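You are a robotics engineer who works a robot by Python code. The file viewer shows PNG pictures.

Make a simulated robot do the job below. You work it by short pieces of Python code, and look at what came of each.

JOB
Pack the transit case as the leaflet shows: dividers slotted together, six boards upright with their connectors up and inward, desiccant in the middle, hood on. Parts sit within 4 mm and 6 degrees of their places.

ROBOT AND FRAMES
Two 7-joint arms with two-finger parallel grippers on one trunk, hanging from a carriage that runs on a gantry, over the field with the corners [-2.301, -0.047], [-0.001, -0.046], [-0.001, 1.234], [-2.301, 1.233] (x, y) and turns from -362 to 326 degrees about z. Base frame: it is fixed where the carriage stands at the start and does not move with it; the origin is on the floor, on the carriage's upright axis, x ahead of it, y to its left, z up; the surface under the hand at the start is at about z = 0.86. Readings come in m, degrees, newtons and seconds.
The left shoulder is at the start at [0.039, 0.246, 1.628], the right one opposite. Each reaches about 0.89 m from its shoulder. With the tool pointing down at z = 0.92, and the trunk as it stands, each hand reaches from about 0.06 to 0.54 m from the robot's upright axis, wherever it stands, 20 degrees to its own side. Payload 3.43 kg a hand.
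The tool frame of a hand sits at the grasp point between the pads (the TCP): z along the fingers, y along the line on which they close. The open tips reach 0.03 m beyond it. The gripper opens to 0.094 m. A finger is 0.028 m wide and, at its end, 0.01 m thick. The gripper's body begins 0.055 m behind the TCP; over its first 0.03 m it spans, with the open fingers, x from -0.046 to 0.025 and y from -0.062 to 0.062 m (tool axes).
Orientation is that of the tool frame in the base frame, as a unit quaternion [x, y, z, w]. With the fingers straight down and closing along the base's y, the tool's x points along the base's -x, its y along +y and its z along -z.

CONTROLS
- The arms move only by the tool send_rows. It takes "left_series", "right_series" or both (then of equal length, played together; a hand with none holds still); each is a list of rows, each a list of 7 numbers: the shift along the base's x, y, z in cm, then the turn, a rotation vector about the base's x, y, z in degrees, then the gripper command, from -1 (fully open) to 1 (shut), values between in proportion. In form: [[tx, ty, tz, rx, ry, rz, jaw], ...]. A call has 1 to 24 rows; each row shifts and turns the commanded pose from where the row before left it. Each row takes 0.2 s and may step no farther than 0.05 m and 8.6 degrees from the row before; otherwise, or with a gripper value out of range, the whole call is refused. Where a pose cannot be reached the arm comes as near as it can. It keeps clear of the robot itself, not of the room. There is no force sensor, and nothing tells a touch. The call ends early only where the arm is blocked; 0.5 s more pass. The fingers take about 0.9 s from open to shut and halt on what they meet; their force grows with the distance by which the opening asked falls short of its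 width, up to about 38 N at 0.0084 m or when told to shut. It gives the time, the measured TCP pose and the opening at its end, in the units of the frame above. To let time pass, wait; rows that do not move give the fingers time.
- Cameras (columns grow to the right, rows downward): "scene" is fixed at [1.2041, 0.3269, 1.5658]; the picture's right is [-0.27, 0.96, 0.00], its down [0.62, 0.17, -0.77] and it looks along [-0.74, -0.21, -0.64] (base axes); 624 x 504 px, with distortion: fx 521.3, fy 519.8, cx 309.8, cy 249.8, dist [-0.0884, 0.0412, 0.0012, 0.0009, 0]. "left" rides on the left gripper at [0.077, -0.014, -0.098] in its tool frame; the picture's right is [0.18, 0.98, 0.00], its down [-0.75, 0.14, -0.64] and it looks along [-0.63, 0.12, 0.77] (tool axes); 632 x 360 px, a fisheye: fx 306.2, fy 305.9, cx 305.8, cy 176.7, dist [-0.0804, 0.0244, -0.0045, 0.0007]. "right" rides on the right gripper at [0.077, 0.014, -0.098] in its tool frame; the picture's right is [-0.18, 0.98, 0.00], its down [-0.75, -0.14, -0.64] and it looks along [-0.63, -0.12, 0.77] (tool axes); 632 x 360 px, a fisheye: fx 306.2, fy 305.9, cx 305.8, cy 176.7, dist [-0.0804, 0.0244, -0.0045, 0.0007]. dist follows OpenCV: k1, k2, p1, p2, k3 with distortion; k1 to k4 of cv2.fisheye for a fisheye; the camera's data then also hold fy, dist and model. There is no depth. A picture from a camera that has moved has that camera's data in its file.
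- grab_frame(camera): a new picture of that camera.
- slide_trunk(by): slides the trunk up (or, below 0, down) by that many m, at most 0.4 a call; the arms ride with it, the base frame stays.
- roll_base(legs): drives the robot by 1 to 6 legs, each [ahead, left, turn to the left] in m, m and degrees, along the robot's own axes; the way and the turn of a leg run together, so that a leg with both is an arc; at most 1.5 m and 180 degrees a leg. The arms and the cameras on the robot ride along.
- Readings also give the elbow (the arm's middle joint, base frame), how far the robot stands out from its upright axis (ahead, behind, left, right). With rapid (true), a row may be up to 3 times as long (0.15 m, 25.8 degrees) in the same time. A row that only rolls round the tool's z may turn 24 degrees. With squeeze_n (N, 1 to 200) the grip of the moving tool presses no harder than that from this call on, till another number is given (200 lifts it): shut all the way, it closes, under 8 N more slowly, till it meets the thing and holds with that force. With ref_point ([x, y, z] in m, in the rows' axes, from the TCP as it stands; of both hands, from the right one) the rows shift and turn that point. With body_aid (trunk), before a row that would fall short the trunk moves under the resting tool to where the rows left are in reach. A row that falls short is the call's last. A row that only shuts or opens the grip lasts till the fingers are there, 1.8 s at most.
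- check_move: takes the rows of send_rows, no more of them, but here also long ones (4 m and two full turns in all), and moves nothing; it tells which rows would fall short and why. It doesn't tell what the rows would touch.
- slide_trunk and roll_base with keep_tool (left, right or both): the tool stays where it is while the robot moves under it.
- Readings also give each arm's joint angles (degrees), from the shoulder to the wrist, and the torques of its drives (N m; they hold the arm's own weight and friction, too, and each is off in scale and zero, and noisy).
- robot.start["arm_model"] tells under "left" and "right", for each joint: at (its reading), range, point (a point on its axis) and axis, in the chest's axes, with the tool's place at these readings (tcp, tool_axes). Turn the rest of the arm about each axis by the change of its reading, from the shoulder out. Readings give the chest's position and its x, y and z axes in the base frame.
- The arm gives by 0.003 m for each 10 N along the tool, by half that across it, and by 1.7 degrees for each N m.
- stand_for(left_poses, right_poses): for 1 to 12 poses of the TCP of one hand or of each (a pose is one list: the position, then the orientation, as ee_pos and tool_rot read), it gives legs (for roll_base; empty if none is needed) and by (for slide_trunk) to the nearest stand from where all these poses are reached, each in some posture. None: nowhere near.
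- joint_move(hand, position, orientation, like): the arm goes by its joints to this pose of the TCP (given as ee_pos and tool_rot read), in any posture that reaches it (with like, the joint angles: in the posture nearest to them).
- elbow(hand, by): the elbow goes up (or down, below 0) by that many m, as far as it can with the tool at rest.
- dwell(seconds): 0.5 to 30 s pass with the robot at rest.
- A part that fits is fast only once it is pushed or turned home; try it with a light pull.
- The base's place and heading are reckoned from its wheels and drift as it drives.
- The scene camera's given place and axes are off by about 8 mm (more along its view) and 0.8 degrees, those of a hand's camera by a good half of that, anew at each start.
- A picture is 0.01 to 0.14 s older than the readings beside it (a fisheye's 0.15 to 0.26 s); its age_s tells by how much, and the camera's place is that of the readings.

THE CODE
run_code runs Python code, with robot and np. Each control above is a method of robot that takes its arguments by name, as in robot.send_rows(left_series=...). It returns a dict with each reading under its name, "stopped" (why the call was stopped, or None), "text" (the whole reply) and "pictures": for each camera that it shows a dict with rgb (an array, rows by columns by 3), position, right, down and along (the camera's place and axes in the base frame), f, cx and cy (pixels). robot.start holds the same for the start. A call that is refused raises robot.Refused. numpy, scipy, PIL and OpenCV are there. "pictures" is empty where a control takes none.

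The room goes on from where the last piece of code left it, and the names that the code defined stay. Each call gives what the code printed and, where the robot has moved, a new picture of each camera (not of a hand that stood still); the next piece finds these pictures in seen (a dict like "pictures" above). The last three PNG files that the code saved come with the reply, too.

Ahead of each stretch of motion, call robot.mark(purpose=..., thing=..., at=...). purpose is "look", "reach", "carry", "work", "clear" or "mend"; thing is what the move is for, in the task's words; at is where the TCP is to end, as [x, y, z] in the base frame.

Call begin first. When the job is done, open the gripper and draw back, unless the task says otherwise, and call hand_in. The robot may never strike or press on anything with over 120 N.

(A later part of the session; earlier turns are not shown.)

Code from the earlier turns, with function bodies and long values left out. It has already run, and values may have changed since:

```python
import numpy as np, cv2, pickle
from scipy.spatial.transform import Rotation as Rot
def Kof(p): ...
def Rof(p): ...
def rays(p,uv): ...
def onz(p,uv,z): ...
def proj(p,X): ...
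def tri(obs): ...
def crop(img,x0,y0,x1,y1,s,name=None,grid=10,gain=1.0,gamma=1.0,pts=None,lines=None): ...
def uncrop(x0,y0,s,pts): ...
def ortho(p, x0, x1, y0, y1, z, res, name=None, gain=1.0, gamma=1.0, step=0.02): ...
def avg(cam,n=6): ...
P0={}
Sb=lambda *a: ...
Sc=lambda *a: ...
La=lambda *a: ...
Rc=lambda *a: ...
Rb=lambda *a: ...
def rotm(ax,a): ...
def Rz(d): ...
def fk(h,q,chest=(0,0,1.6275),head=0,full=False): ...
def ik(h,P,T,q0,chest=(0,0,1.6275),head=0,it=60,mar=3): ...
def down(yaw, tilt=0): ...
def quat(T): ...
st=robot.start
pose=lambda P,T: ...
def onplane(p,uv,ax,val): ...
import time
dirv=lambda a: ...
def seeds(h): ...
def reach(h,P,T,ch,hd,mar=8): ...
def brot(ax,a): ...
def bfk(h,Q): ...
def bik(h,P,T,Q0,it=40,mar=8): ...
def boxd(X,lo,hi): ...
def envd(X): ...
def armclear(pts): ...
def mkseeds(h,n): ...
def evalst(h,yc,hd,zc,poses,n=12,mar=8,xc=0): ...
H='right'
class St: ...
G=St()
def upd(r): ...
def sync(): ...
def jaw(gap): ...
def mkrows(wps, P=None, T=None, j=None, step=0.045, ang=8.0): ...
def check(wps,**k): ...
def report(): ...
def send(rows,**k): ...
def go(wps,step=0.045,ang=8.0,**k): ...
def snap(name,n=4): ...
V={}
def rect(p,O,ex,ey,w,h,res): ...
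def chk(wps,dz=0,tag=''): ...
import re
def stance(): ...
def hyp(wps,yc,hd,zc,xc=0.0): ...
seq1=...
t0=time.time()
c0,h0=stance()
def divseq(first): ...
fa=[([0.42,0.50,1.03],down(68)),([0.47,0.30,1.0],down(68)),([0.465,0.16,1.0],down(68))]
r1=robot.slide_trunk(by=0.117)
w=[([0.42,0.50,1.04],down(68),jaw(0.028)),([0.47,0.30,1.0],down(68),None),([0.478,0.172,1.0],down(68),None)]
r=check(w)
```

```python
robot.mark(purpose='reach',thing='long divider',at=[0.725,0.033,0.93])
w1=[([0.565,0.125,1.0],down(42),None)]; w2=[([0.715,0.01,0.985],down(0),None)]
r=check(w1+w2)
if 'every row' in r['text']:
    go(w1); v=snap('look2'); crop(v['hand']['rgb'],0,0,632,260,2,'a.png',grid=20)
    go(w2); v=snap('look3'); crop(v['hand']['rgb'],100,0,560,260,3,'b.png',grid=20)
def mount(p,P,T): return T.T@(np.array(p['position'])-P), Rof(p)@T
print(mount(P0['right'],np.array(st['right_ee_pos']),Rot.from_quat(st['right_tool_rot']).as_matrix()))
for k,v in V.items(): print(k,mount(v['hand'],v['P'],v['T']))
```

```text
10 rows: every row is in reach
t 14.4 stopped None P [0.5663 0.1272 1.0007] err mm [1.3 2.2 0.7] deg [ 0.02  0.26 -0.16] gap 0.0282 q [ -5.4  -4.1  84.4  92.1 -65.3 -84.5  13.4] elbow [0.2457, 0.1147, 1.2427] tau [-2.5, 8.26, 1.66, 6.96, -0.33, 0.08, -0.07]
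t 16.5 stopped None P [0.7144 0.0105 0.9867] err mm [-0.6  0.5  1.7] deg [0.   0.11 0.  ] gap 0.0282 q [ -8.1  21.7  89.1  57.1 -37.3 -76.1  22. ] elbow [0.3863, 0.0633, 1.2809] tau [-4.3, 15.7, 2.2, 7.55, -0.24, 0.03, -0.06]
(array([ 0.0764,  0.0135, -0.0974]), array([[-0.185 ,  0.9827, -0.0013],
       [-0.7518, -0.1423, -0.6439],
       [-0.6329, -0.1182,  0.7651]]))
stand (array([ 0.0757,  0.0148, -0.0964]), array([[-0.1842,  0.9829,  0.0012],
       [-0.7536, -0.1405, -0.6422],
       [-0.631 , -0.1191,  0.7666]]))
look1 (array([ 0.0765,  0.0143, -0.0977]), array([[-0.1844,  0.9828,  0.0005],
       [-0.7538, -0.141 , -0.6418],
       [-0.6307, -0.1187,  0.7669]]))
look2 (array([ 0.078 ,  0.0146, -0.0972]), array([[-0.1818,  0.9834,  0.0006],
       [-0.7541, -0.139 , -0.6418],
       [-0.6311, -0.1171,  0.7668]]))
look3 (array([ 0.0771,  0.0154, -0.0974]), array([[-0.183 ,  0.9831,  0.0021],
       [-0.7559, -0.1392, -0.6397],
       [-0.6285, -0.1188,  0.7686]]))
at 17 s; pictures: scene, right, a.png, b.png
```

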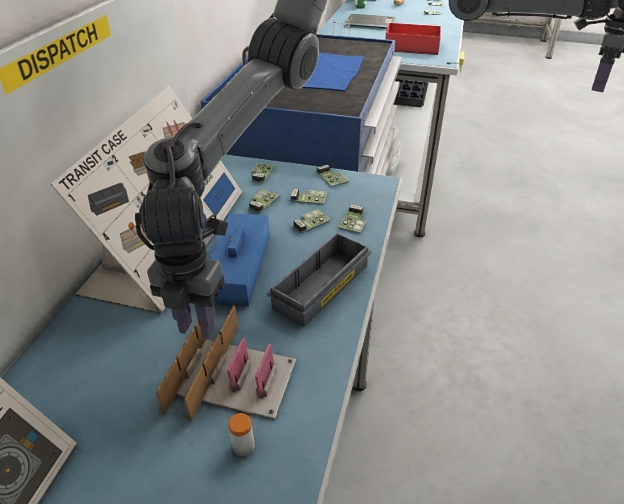

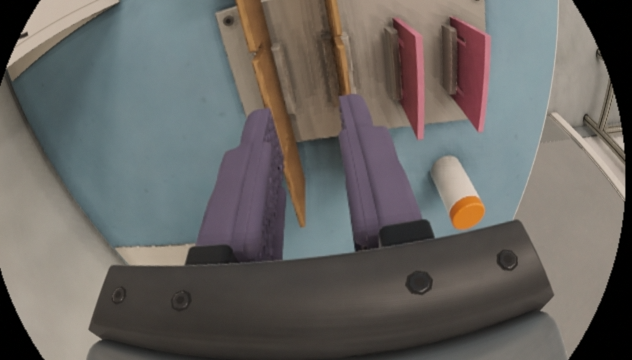

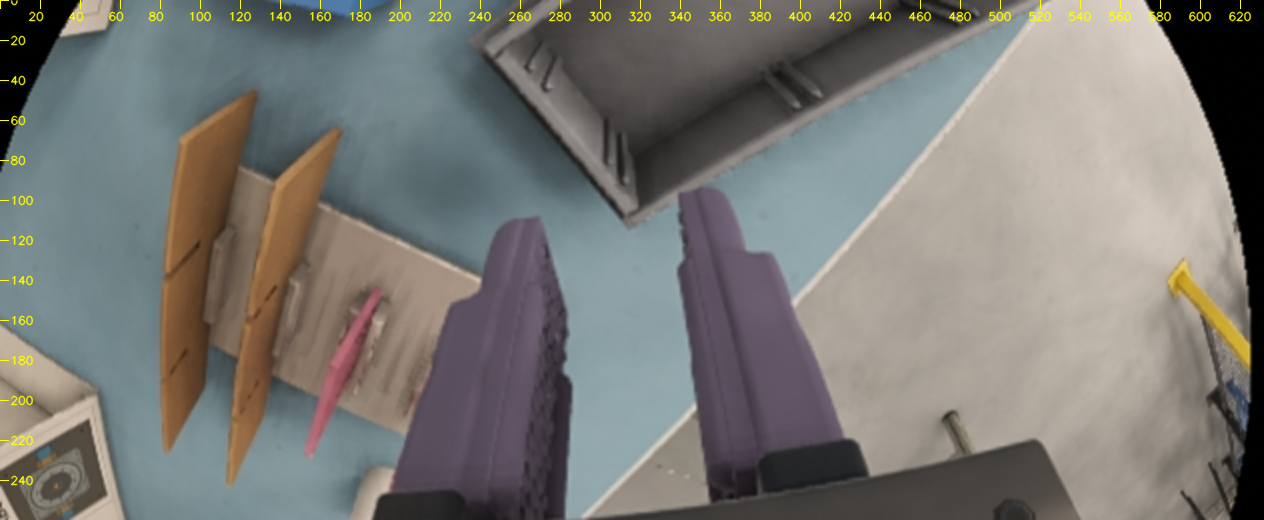

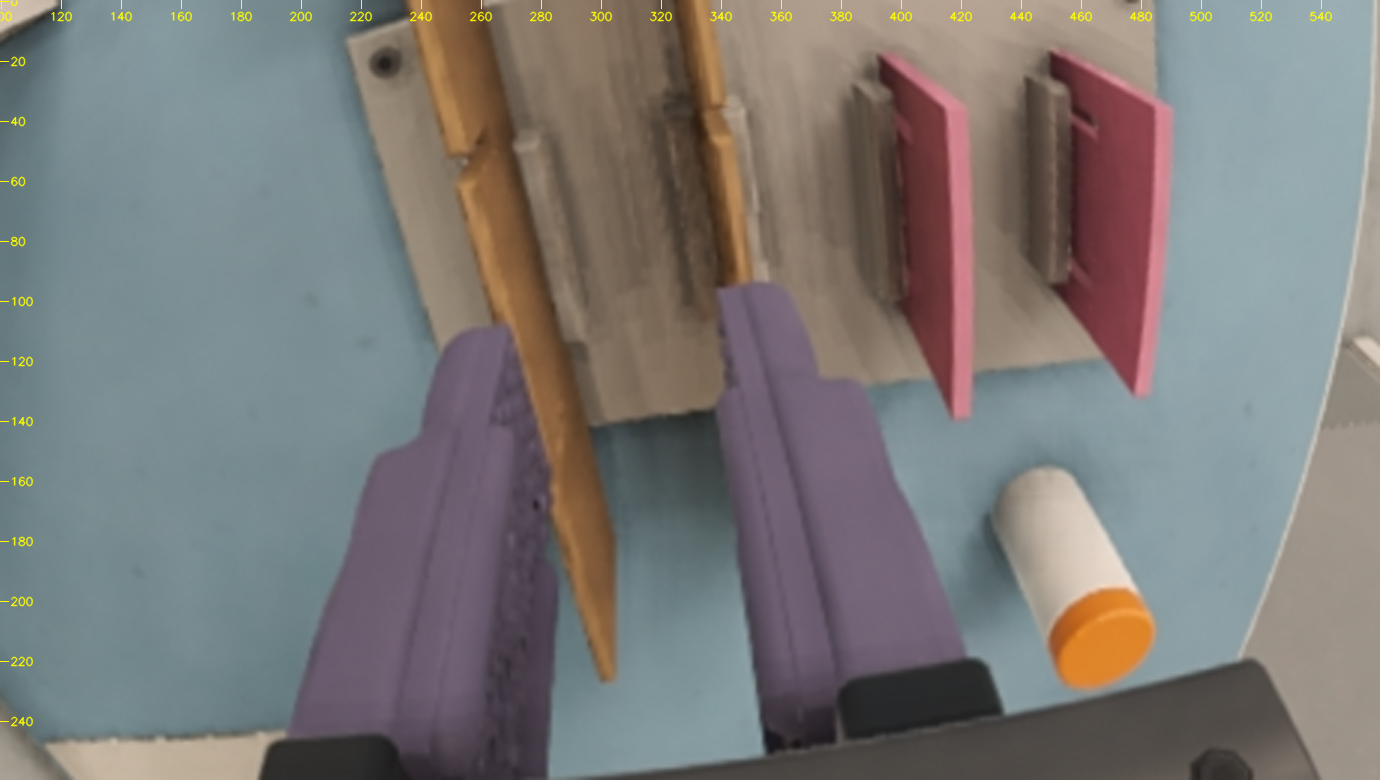

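```python
im=V['look1']['hand']['rgb']
crop(im,115,0,295,135,8,'a.png',gamma=0.7)
crop(im,300,0,480,135,8,'b.png',gamma=0.7)
crop(im,0,0,150,240,5,'c.png',gamma=0.8)
```

```text
at 17 s; pictures: a.png, b.png, c.png
```

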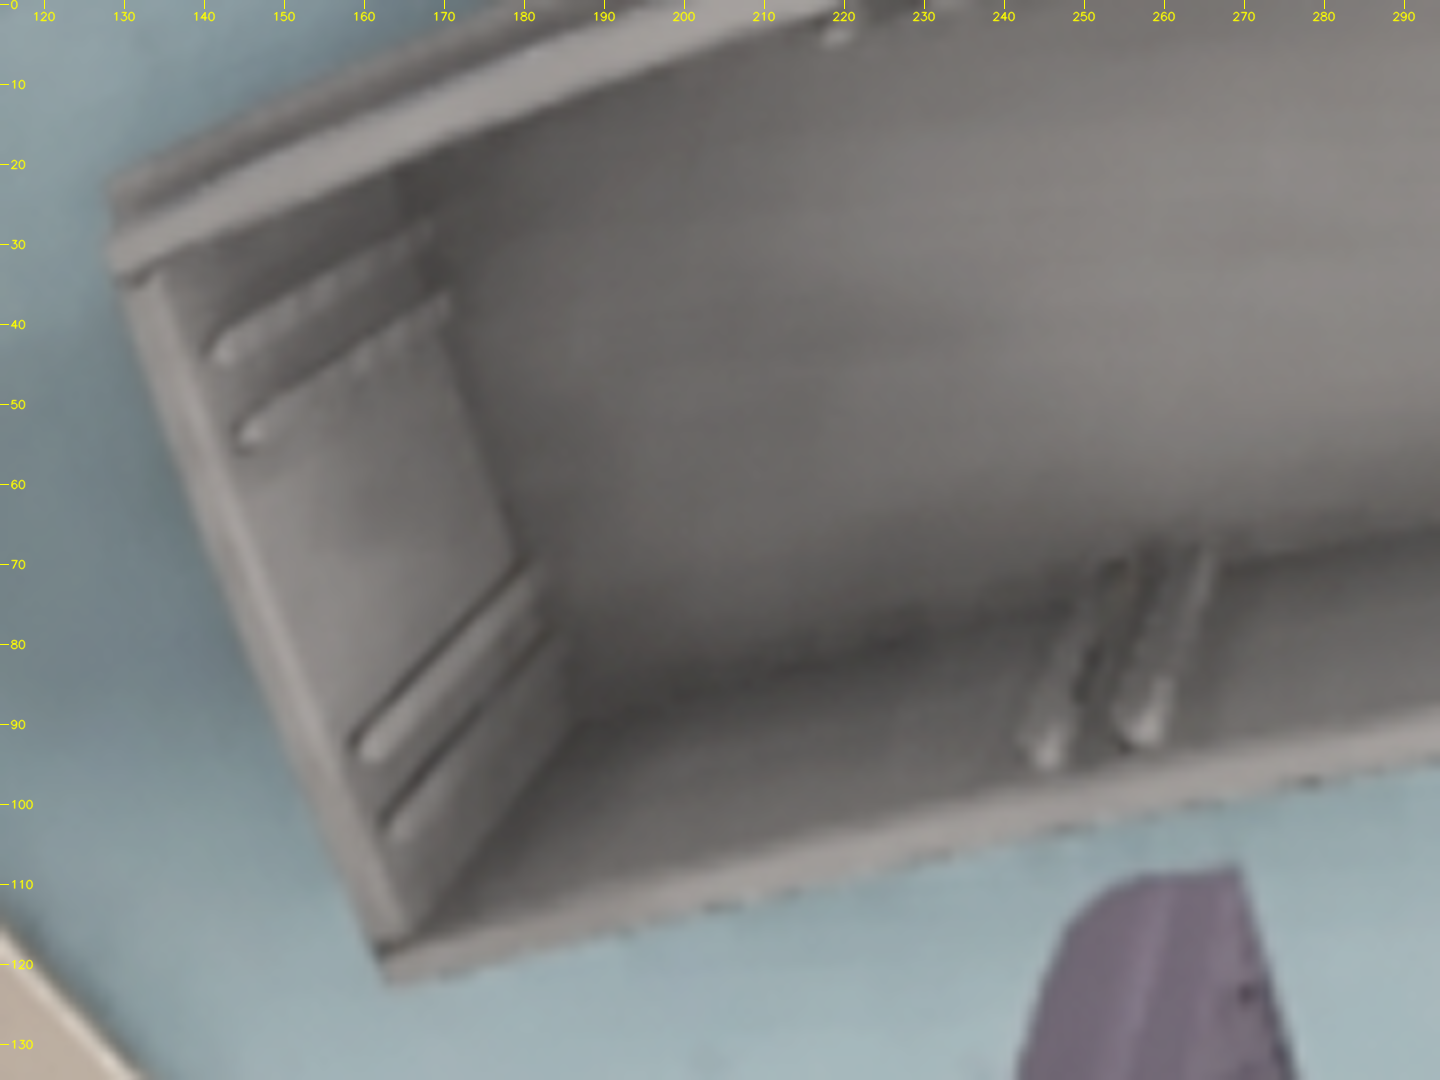

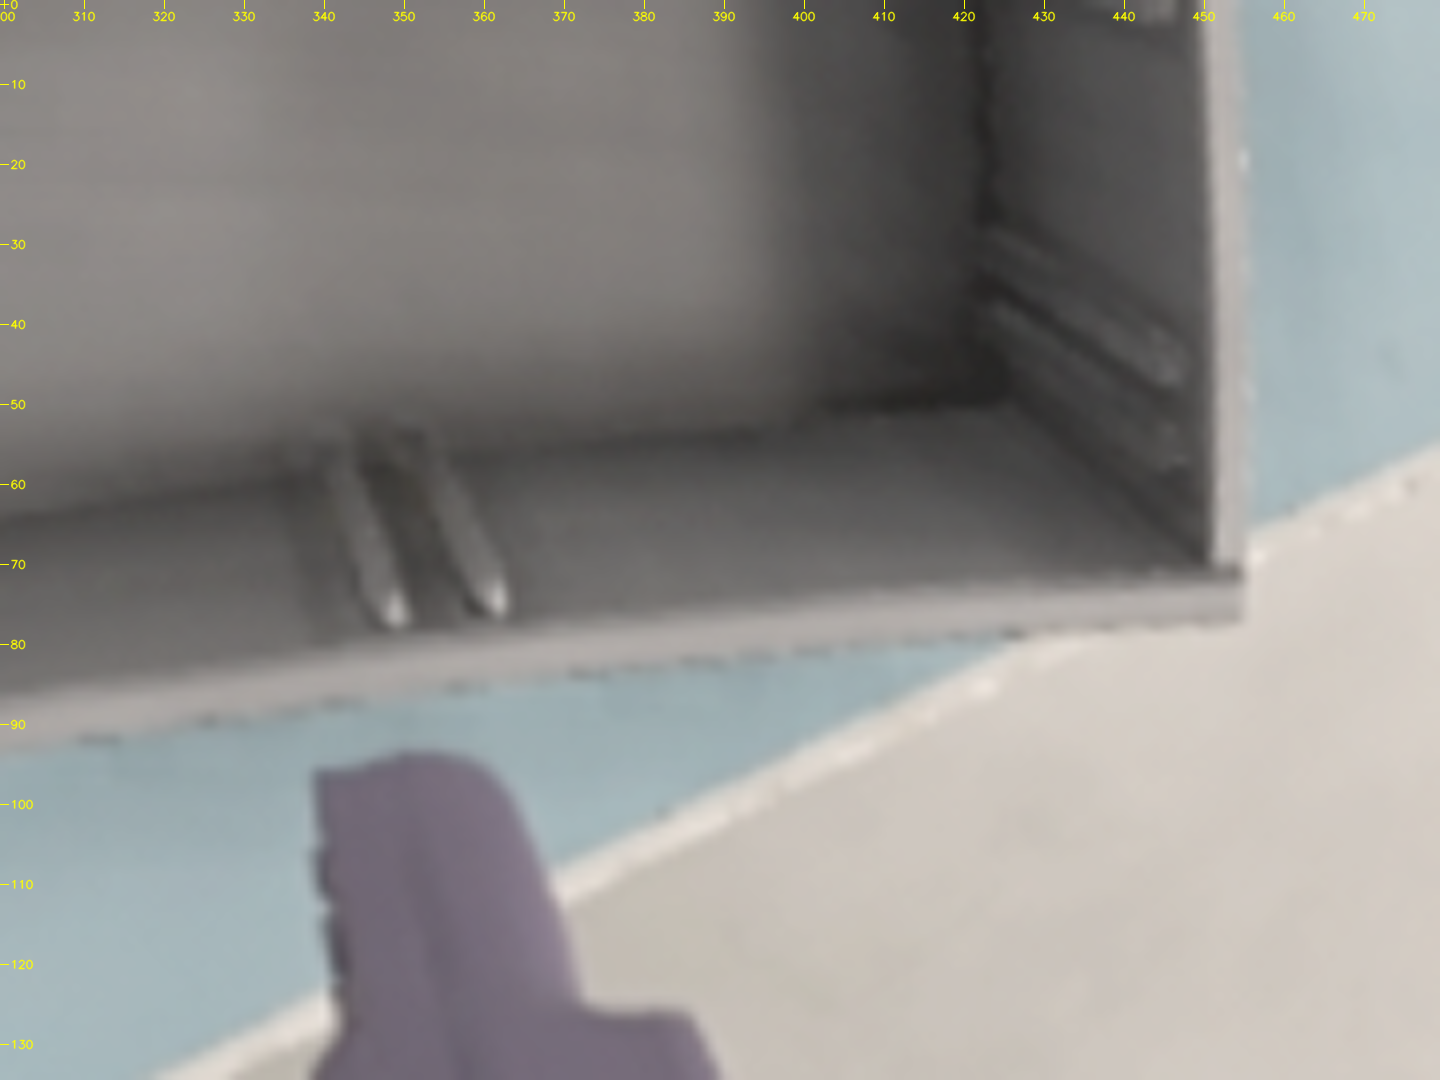

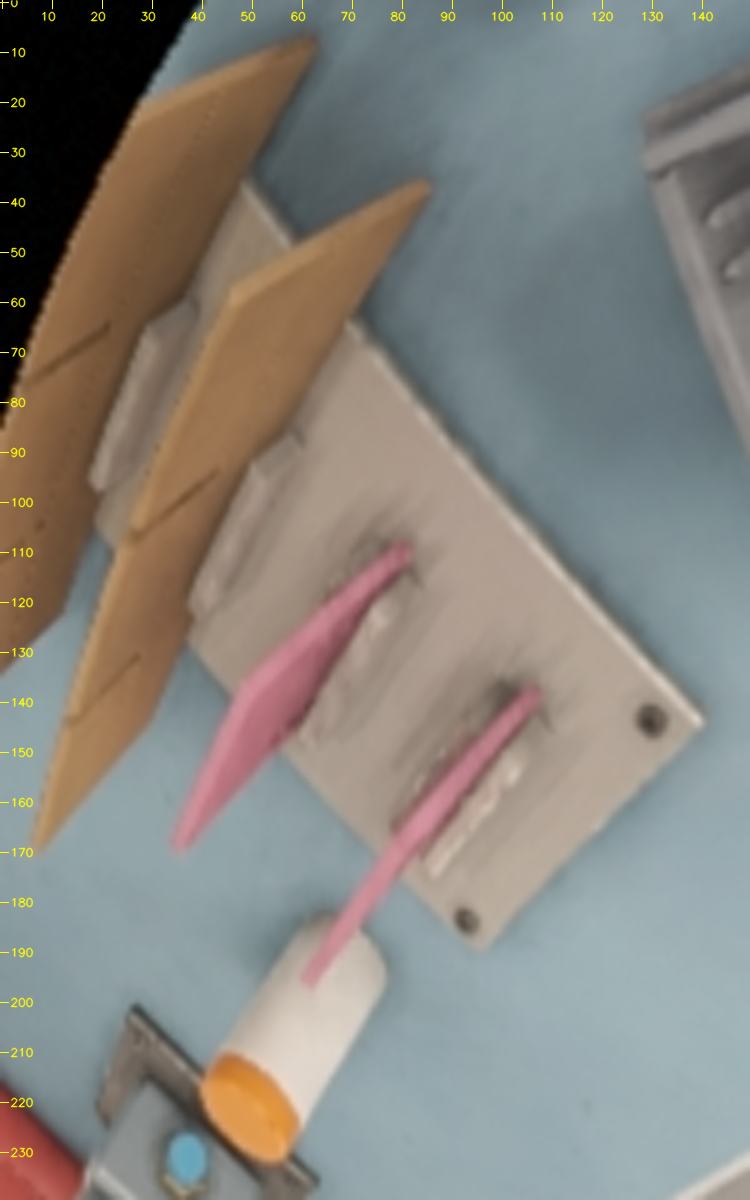

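```python
im=V['look2']['hand']['rgb']
crop(im,225,0,425,125,7,'a.png',gamma=0.7)
crop(im,70,35,245,250,6,'b.png',gamma=0.8)
crop(V['stand']['hand']['rgb'],90,70,550,320,3,'c.png',gamma=0.7,grid=20)
```

```text
at 17 s; pictures: a.png, b.png, c.png
```

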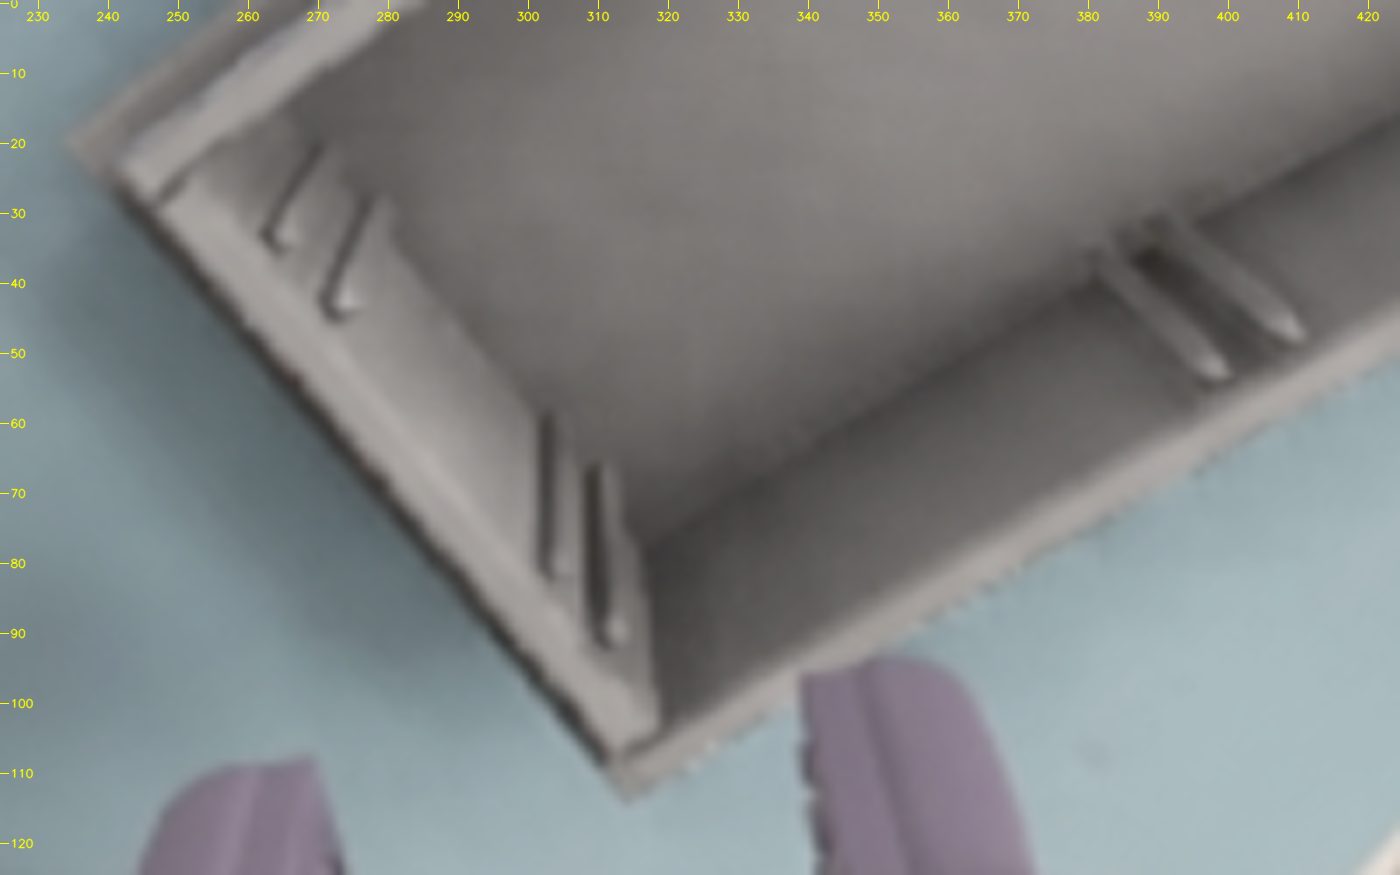

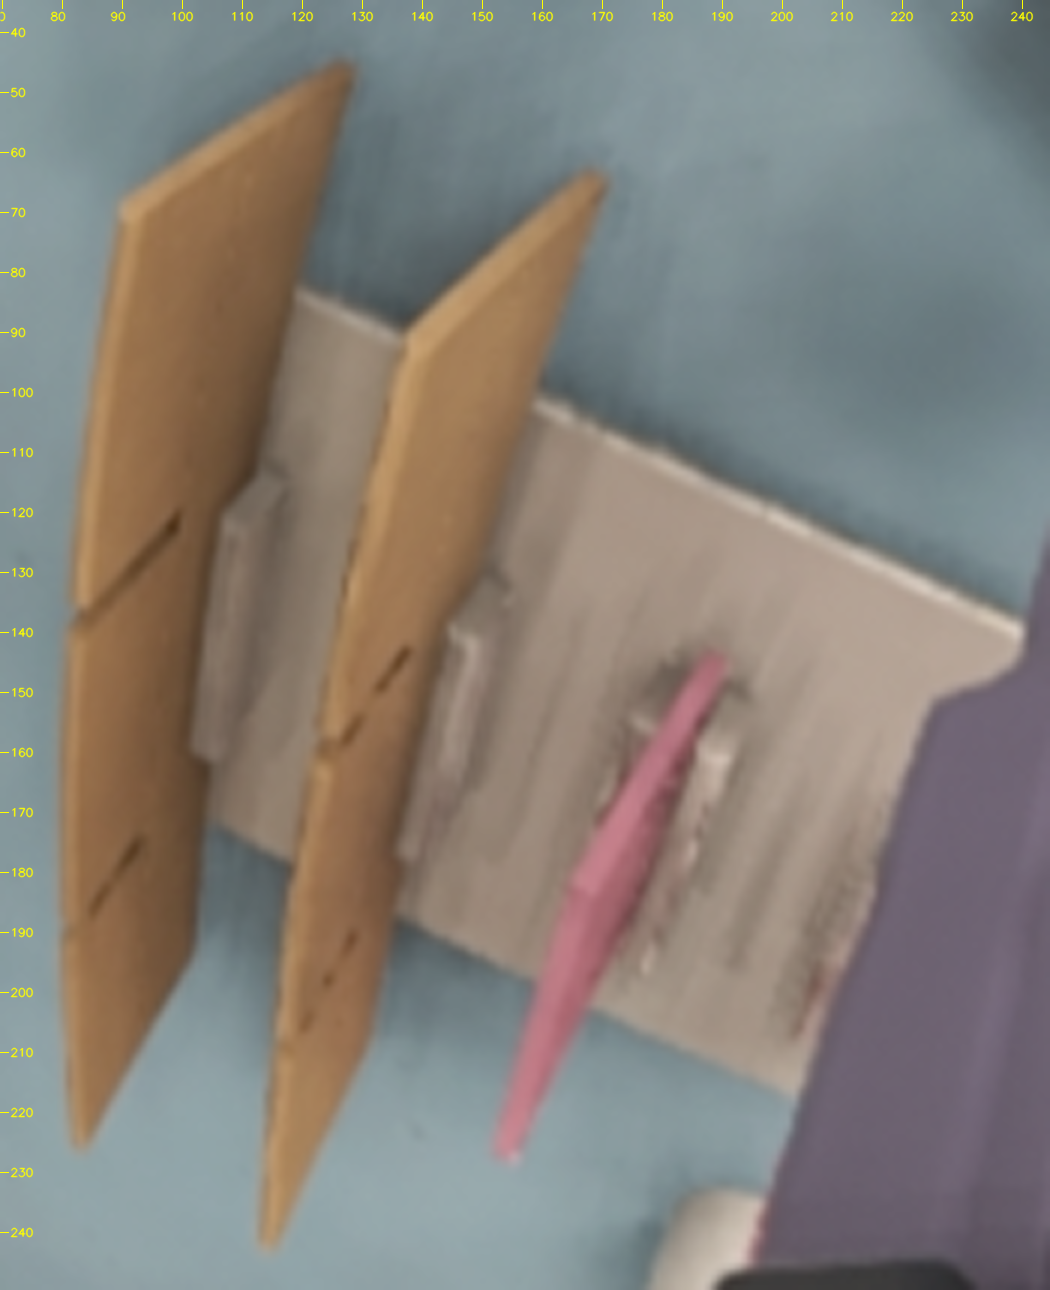

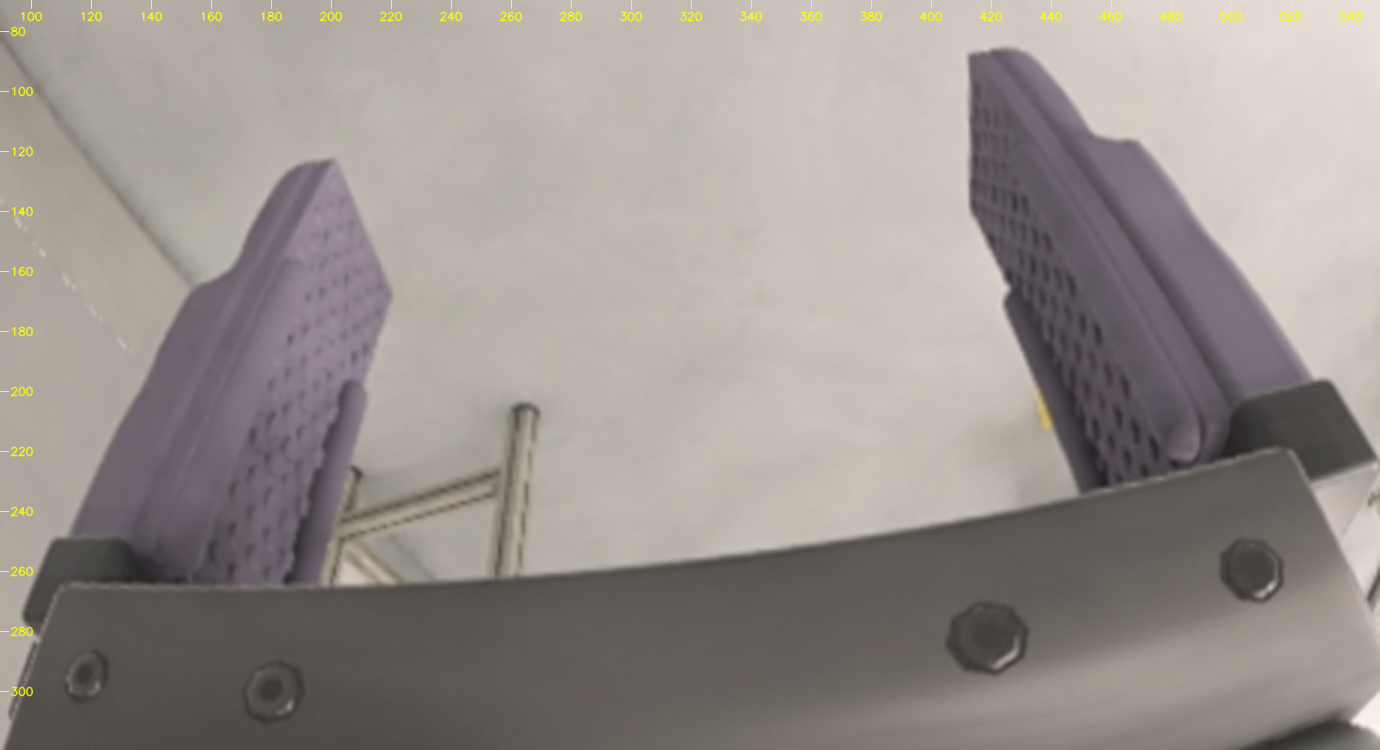

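```python
im=V['look3']['hand']['rgb']
crop(im,205,0,375,240,5,'a.png',gamma=0.8)
crop(im,370,0,505,235,5,'b.png',gamma=0.8)
crop(V['stand']['scene']['rgb'],260,228,378,332,11,'c.png',gamma=0.7)
```

```text
at 17 s; pictures: a.png, b.png, c.png
```

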